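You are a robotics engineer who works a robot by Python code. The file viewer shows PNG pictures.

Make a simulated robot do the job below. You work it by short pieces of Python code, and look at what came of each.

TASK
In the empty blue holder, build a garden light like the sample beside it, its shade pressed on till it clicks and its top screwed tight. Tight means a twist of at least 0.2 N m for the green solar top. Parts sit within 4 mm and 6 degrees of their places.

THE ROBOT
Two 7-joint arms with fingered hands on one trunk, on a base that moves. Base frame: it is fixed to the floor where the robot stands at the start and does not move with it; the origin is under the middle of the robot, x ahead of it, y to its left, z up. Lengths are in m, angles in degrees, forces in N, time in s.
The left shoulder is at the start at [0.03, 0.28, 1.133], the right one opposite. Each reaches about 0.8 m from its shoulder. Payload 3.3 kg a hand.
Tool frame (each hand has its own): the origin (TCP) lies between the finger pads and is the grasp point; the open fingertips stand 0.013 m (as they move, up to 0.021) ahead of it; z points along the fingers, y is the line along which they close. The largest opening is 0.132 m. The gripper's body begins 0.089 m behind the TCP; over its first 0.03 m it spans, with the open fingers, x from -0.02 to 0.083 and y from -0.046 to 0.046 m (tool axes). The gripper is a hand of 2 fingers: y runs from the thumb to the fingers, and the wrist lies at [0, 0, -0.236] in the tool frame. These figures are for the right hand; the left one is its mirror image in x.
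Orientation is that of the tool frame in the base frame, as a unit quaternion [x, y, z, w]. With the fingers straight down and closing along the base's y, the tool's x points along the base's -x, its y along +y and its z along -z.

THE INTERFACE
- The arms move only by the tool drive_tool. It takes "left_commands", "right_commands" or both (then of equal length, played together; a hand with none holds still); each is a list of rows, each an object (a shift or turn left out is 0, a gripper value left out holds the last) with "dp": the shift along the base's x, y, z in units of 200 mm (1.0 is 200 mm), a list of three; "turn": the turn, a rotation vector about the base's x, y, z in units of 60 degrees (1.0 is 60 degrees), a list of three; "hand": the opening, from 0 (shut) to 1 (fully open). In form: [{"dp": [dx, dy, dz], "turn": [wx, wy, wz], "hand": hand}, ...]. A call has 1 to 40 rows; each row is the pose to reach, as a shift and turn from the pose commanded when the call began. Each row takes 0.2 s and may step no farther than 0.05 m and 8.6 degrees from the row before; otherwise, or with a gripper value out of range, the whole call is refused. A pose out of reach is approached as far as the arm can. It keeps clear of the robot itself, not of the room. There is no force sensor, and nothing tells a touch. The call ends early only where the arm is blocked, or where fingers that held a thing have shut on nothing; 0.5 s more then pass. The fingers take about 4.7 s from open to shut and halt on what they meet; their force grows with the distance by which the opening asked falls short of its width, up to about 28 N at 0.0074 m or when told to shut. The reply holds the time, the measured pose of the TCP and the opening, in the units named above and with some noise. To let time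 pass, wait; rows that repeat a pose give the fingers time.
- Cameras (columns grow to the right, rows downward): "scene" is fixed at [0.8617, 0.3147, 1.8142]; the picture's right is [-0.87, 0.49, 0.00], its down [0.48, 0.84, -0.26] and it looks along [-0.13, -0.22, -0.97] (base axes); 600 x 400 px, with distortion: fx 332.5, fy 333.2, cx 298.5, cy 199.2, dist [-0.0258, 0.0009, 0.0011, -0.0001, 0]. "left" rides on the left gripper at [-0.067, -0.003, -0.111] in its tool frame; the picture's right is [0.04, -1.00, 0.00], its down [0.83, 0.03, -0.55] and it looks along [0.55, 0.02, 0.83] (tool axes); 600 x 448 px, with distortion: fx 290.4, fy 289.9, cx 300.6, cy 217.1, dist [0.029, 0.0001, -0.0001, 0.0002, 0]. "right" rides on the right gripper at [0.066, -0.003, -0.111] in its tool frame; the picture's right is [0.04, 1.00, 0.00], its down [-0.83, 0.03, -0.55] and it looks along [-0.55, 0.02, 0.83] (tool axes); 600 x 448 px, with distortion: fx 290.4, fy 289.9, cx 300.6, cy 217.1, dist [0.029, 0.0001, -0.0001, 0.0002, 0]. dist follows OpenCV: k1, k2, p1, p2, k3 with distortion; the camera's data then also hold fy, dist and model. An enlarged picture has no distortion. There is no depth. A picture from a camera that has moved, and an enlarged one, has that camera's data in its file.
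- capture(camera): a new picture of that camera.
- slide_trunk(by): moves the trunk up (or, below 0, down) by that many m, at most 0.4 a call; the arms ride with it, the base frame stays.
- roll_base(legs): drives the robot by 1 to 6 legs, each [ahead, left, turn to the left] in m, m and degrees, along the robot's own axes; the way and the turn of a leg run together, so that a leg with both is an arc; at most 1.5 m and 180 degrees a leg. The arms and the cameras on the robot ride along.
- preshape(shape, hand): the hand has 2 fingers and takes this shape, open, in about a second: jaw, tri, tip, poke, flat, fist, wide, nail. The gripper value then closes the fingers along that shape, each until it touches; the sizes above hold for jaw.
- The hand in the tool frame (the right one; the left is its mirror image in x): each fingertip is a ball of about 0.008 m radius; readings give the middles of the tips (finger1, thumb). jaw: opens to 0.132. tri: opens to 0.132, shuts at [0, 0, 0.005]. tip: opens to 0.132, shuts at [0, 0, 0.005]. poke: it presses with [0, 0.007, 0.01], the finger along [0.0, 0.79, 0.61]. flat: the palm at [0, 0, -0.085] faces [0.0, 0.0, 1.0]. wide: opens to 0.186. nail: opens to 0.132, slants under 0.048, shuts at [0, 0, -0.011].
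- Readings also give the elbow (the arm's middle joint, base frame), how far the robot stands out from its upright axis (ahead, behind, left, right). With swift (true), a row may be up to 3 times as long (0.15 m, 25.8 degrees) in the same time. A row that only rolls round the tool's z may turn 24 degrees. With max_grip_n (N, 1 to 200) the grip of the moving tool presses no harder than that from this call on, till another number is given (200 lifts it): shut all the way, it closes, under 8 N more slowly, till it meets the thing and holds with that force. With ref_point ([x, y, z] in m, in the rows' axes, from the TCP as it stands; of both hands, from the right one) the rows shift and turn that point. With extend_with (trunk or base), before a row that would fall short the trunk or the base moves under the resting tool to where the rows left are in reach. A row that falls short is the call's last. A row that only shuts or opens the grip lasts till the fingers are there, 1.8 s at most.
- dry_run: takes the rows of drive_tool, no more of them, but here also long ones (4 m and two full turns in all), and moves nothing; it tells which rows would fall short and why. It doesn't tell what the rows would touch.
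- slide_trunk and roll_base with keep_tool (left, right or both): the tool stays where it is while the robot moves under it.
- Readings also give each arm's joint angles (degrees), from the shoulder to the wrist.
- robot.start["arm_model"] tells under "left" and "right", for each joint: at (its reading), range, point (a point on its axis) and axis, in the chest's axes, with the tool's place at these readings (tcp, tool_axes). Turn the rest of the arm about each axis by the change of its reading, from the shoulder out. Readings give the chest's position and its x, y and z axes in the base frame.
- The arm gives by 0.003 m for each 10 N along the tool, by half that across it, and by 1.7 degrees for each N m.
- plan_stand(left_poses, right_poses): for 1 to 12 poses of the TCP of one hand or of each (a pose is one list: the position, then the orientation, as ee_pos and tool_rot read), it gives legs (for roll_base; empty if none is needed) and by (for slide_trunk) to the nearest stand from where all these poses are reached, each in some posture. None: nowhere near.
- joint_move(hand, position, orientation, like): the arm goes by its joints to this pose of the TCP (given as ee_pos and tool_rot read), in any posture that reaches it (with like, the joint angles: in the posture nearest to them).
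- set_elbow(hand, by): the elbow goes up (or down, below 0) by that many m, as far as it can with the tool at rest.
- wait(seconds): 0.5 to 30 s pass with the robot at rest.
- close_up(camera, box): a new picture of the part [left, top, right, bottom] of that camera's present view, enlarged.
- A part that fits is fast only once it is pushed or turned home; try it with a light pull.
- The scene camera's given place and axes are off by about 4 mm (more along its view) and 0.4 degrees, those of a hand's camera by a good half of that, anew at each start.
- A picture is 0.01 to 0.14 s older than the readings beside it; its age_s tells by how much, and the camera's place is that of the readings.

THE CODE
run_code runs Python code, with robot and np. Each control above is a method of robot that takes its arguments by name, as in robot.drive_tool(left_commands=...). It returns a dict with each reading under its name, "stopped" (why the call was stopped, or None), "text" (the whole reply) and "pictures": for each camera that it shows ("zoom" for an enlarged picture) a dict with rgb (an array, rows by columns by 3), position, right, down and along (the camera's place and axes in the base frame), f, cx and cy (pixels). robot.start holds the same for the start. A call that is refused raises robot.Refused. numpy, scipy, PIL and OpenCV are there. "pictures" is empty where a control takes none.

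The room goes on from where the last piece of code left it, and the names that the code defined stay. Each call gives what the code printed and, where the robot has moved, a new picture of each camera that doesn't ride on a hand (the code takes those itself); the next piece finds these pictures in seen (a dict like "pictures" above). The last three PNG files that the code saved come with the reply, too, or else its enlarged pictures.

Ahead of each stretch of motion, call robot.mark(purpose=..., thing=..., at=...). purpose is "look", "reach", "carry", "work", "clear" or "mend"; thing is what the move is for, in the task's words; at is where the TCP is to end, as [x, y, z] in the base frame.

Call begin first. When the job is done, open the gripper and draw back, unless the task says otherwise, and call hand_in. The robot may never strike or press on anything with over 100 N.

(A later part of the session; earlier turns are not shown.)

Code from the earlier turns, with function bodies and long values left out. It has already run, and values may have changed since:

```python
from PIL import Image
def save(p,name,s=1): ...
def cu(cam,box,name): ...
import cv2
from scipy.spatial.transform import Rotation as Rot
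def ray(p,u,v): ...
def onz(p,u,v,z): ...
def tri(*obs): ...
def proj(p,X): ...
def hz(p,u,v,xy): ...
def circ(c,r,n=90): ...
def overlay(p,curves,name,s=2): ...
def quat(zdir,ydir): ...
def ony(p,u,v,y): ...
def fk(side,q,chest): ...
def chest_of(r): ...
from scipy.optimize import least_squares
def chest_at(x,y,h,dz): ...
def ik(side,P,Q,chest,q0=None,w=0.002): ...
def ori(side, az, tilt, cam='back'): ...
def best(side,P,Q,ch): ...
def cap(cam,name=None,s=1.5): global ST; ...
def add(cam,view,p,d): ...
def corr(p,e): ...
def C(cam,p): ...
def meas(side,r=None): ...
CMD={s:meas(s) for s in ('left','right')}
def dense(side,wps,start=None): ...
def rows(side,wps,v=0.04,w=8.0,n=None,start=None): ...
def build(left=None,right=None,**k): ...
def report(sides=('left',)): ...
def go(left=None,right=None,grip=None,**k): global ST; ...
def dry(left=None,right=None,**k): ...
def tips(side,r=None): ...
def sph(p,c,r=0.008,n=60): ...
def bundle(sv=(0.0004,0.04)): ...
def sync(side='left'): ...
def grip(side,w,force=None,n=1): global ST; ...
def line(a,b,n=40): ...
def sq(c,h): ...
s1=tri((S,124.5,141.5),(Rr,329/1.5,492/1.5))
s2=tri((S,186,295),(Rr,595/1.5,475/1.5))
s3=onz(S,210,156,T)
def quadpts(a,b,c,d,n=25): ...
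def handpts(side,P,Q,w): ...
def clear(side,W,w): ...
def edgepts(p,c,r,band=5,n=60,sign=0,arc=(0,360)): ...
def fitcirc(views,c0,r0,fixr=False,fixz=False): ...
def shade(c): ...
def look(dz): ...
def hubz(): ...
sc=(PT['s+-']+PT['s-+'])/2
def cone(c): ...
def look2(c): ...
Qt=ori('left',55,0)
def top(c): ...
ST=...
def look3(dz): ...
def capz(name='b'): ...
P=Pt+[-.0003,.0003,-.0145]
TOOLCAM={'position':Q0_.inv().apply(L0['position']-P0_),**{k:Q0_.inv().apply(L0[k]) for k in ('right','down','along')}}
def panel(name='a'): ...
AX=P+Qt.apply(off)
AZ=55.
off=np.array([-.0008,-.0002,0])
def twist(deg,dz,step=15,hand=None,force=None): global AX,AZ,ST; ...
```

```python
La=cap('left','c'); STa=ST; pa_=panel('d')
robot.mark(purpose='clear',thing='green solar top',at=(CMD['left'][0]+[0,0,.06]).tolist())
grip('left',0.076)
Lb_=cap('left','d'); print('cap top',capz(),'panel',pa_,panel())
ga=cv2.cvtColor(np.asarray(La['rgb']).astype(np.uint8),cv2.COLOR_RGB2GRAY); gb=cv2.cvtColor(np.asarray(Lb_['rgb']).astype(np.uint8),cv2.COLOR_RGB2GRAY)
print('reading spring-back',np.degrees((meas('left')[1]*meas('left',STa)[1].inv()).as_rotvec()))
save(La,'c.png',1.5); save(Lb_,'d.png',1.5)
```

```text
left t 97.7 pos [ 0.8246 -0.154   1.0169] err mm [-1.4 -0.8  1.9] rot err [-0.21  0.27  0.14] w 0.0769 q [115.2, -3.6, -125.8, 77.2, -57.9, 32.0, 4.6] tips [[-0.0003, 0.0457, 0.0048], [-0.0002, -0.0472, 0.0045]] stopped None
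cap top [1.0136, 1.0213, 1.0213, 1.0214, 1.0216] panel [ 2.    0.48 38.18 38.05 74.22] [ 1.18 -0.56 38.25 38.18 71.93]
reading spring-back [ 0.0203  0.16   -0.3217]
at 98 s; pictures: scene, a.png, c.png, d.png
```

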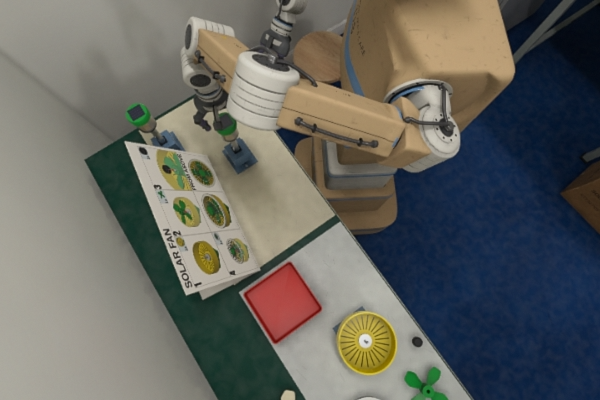

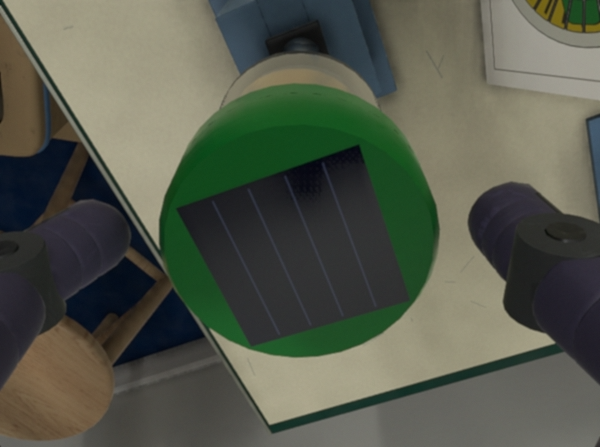

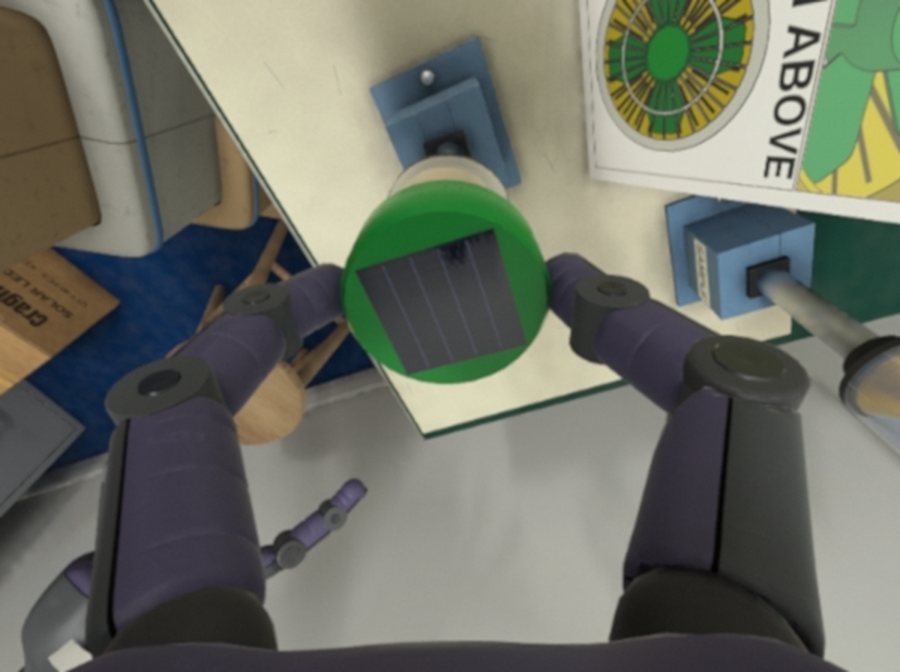

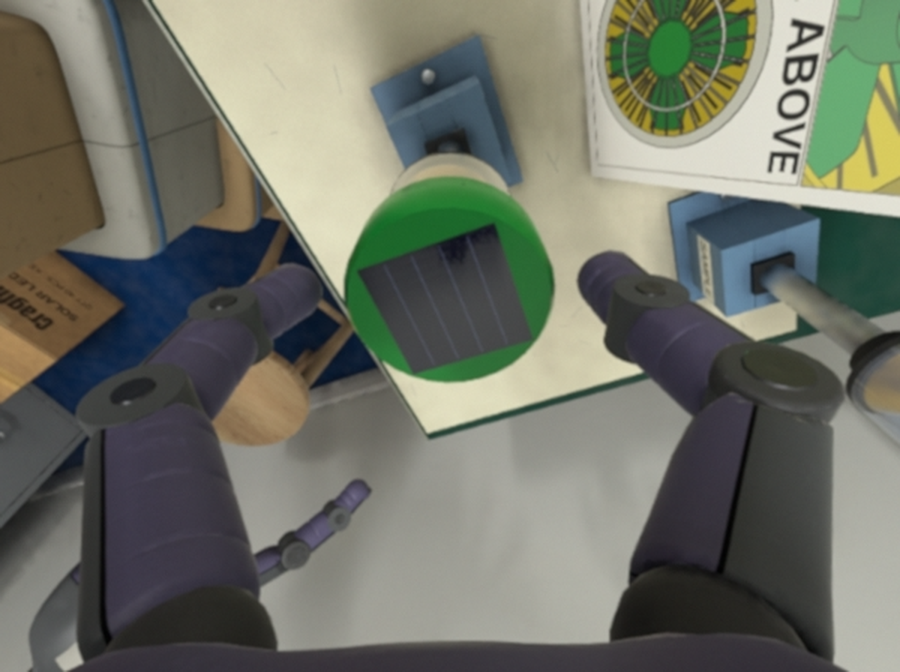

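```python
mask=np.zeros_like(ga); mask[:125,385:]=255; mask[15:85,240:345]=255; mask[130:215,440:500]=255; mask[165:300,:65]=255; mask[280:300,270:300]=255
pts=cv2.goodFeaturesToTrack(ga,300,.01,4,mask=mask); nx,st,er=cv2.calcOpticalFlowPyrLK(ga,gb,pts,None,winSize=(13,13),maxLevel=2)
pts=pts[st[:,0]==1,0]; nx=nx[st[:,0]==1,0]; pA=C('left',La)
nrm=np.cross(s2[0]-s1[0],s3-s1[0]); X=[]
for u,v in pts:
    o,dd=ray(pA,u,v)
    if u>385 and v<128: X.append(o+dd*((s3-o)@nrm)/(dd@nrm))
    elif u<70: X.append(onz(pA,u,v,.15))
    else: X.append(onz(pA,u,v,.8))
X=np.array(X); Pc_=meas('left')[0]
def f(x):
    Rr_=Rot.from_rotvec(x[3:]); return (proj(pA,Rr_.inv().apply(X-Pc_-x[:3])+Pc_)-nx).ravel()
s=least_squares(f,np.zeros(6),loss='soft_l1',f_scale=.2); print(len(X),s.x[:3]*1000,np.degrees(s.x[3:]),np.median(abs(s.fun)),'torque',np.degrees(s.x[5])/1.7)
```

```text
244 [-0.7863 -0.2844 -0.2904] [-0.0278  0.056  -0.6375] 0.05932363322236256 torque -0.375003115803878
at 98 s; pictures: none, as the robot has not moved
```

```python
pa=C('right',cu('right',[125,250,230,329],'a')); pb=C('right',cu('right',[255,250,405,362],'b'))
def model(c): return [circ(c,.015,40),circ(c+[0,0,.0143],.026,50),circ(c+[0,0,.0203],.022,50),circ(c+[0,0,.0631],.0295,50),circ(c+[0,0,.0831],.028,50)]
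ca=hz(pa,299,61,sc); 
overlay(pa,model(np.array([sc[0],sc[1]-.0013,.9392])),'a.png'); overlay(pb,model(np.array([.8238,-.1538,.9381])),'b.png')
cu('right',[270,150,390,240],'c');
```

```text
at 98 s; pictures: a.png, b.png, c.png
```

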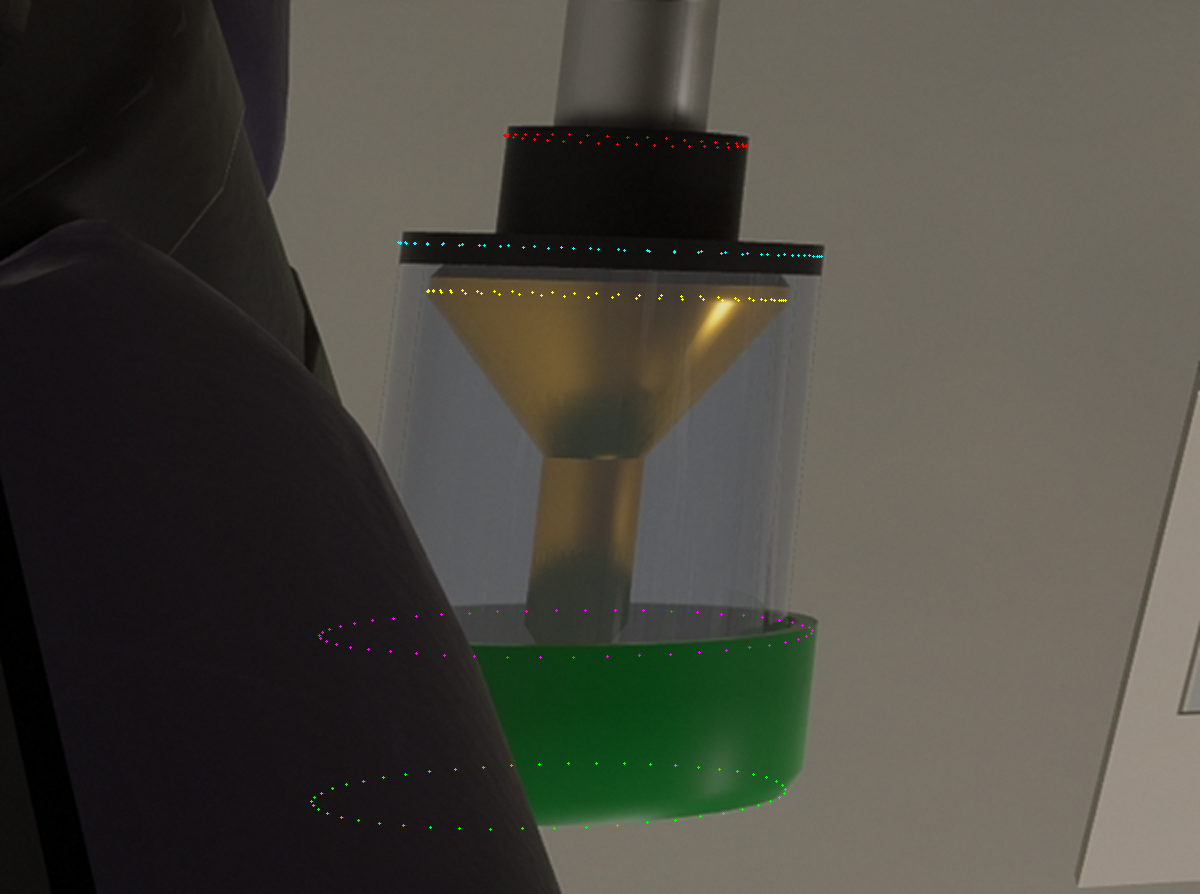

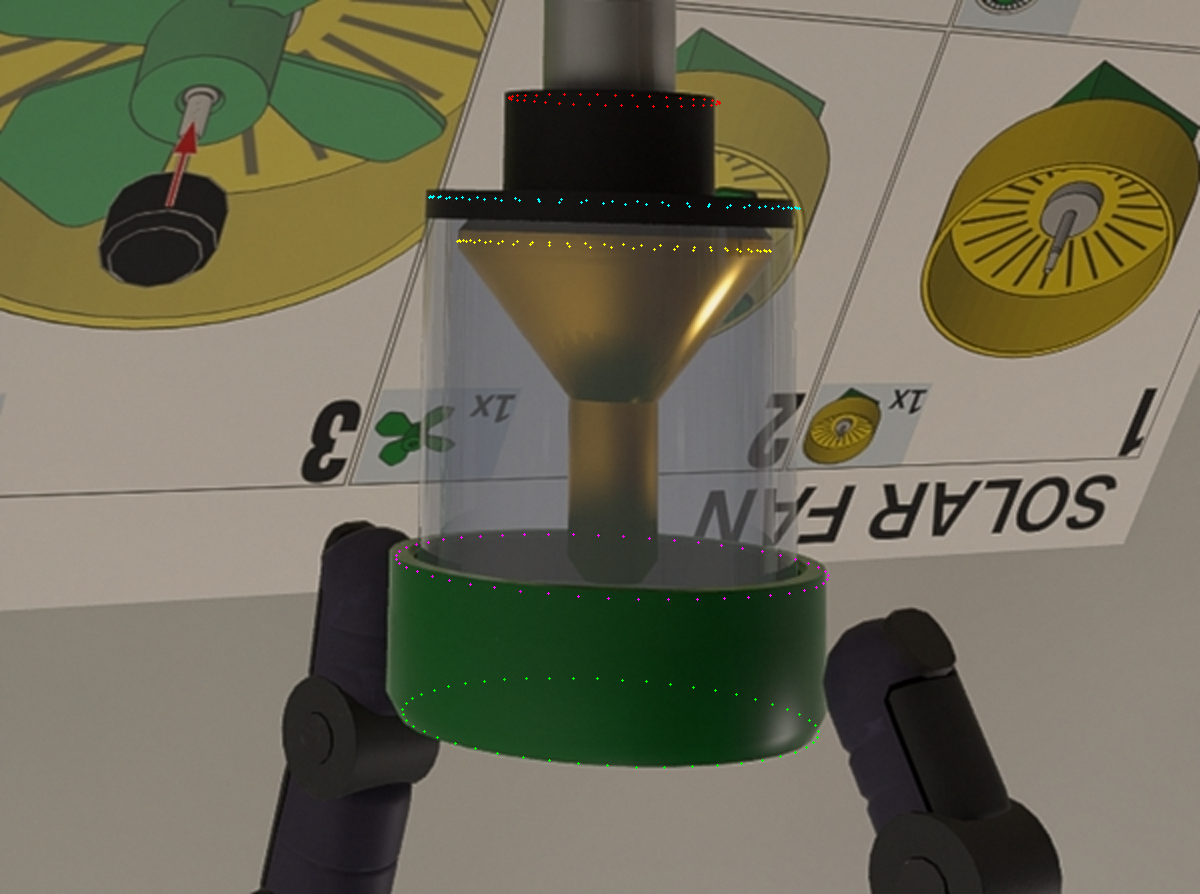

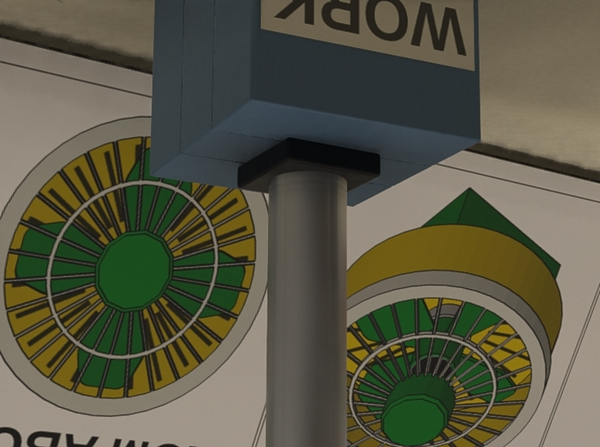

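```python
P0,Q0=CMD['left']; W=[(P0+[0,0,.045],Q0,.09),(P0+[-.07,.12,.075],Q0,.1)]
robot.mark(purpose='clear',thing='garden light',at=W[-1][0].tolist())
dry(left=W); go(left=W,v=0.03)
p=cap('right'); Image.fromarray(np.asarray(p['rgb']).astype(np.uint8)[::-1,::-1]).resize((900,672),Image.LANCZOS).save('a.png')
print('cap top',capz())
```

```text
7 every row is in reach
left fingertips at the last pose, as now bent (base frame): [[0.711, -0.022, 1.086], [0.8, -0.046, 1.086]]
left t 100.2 pos [ 0.7561 -0.0342  1.0904] err mm [ 0.1 -1.   0.4] rot err [-0.21  0.27  0.14] w 0.0982 q [130.9, 19.5, -113.6, 120.5, -62.6, 28.1, 22.3] tips [[0.0001, 0.0591, 0.0059], [0.0001, -0.0581, 0.0048]] stopped None
cap top [1.0214, 1.0214, 1.0214, 1.0216, 1.0215]
at 100 s; pictures: scene, a.png, b.png
```

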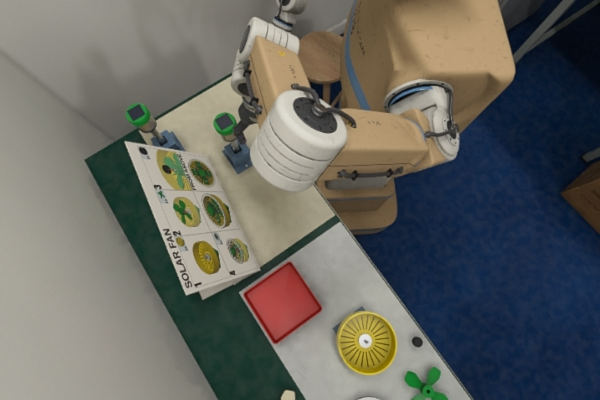

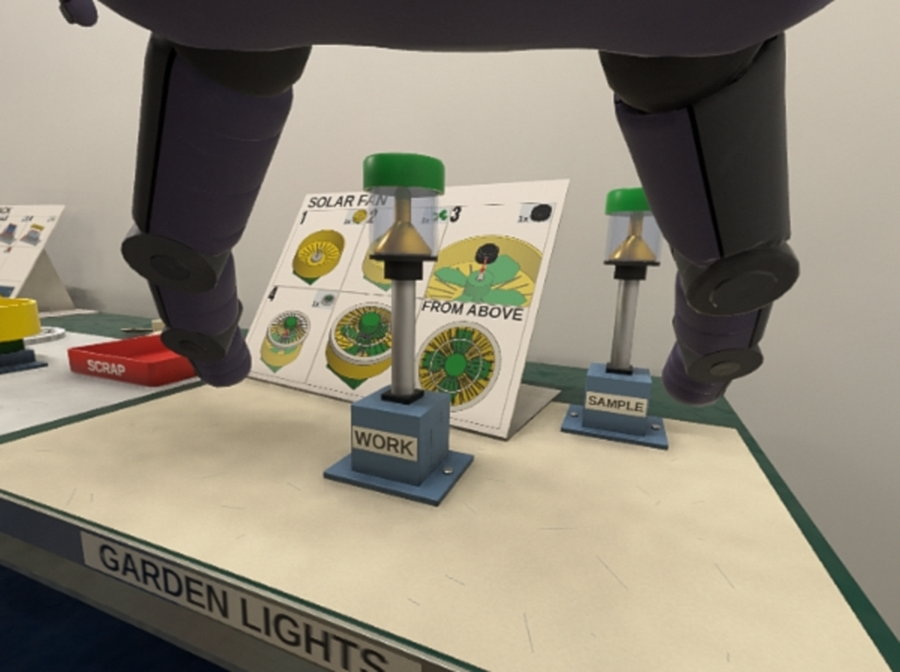

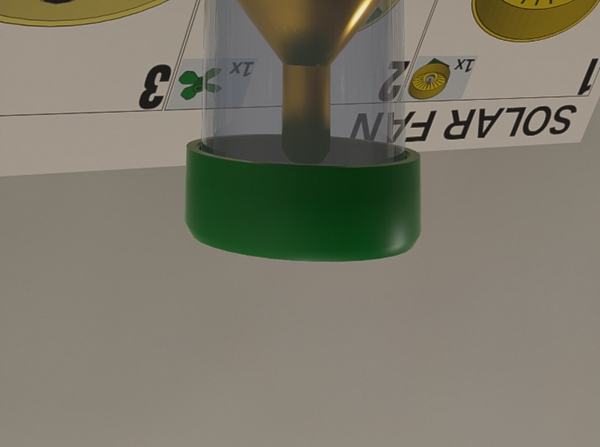

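Request:
hand_in()

```text
Handed in.
```

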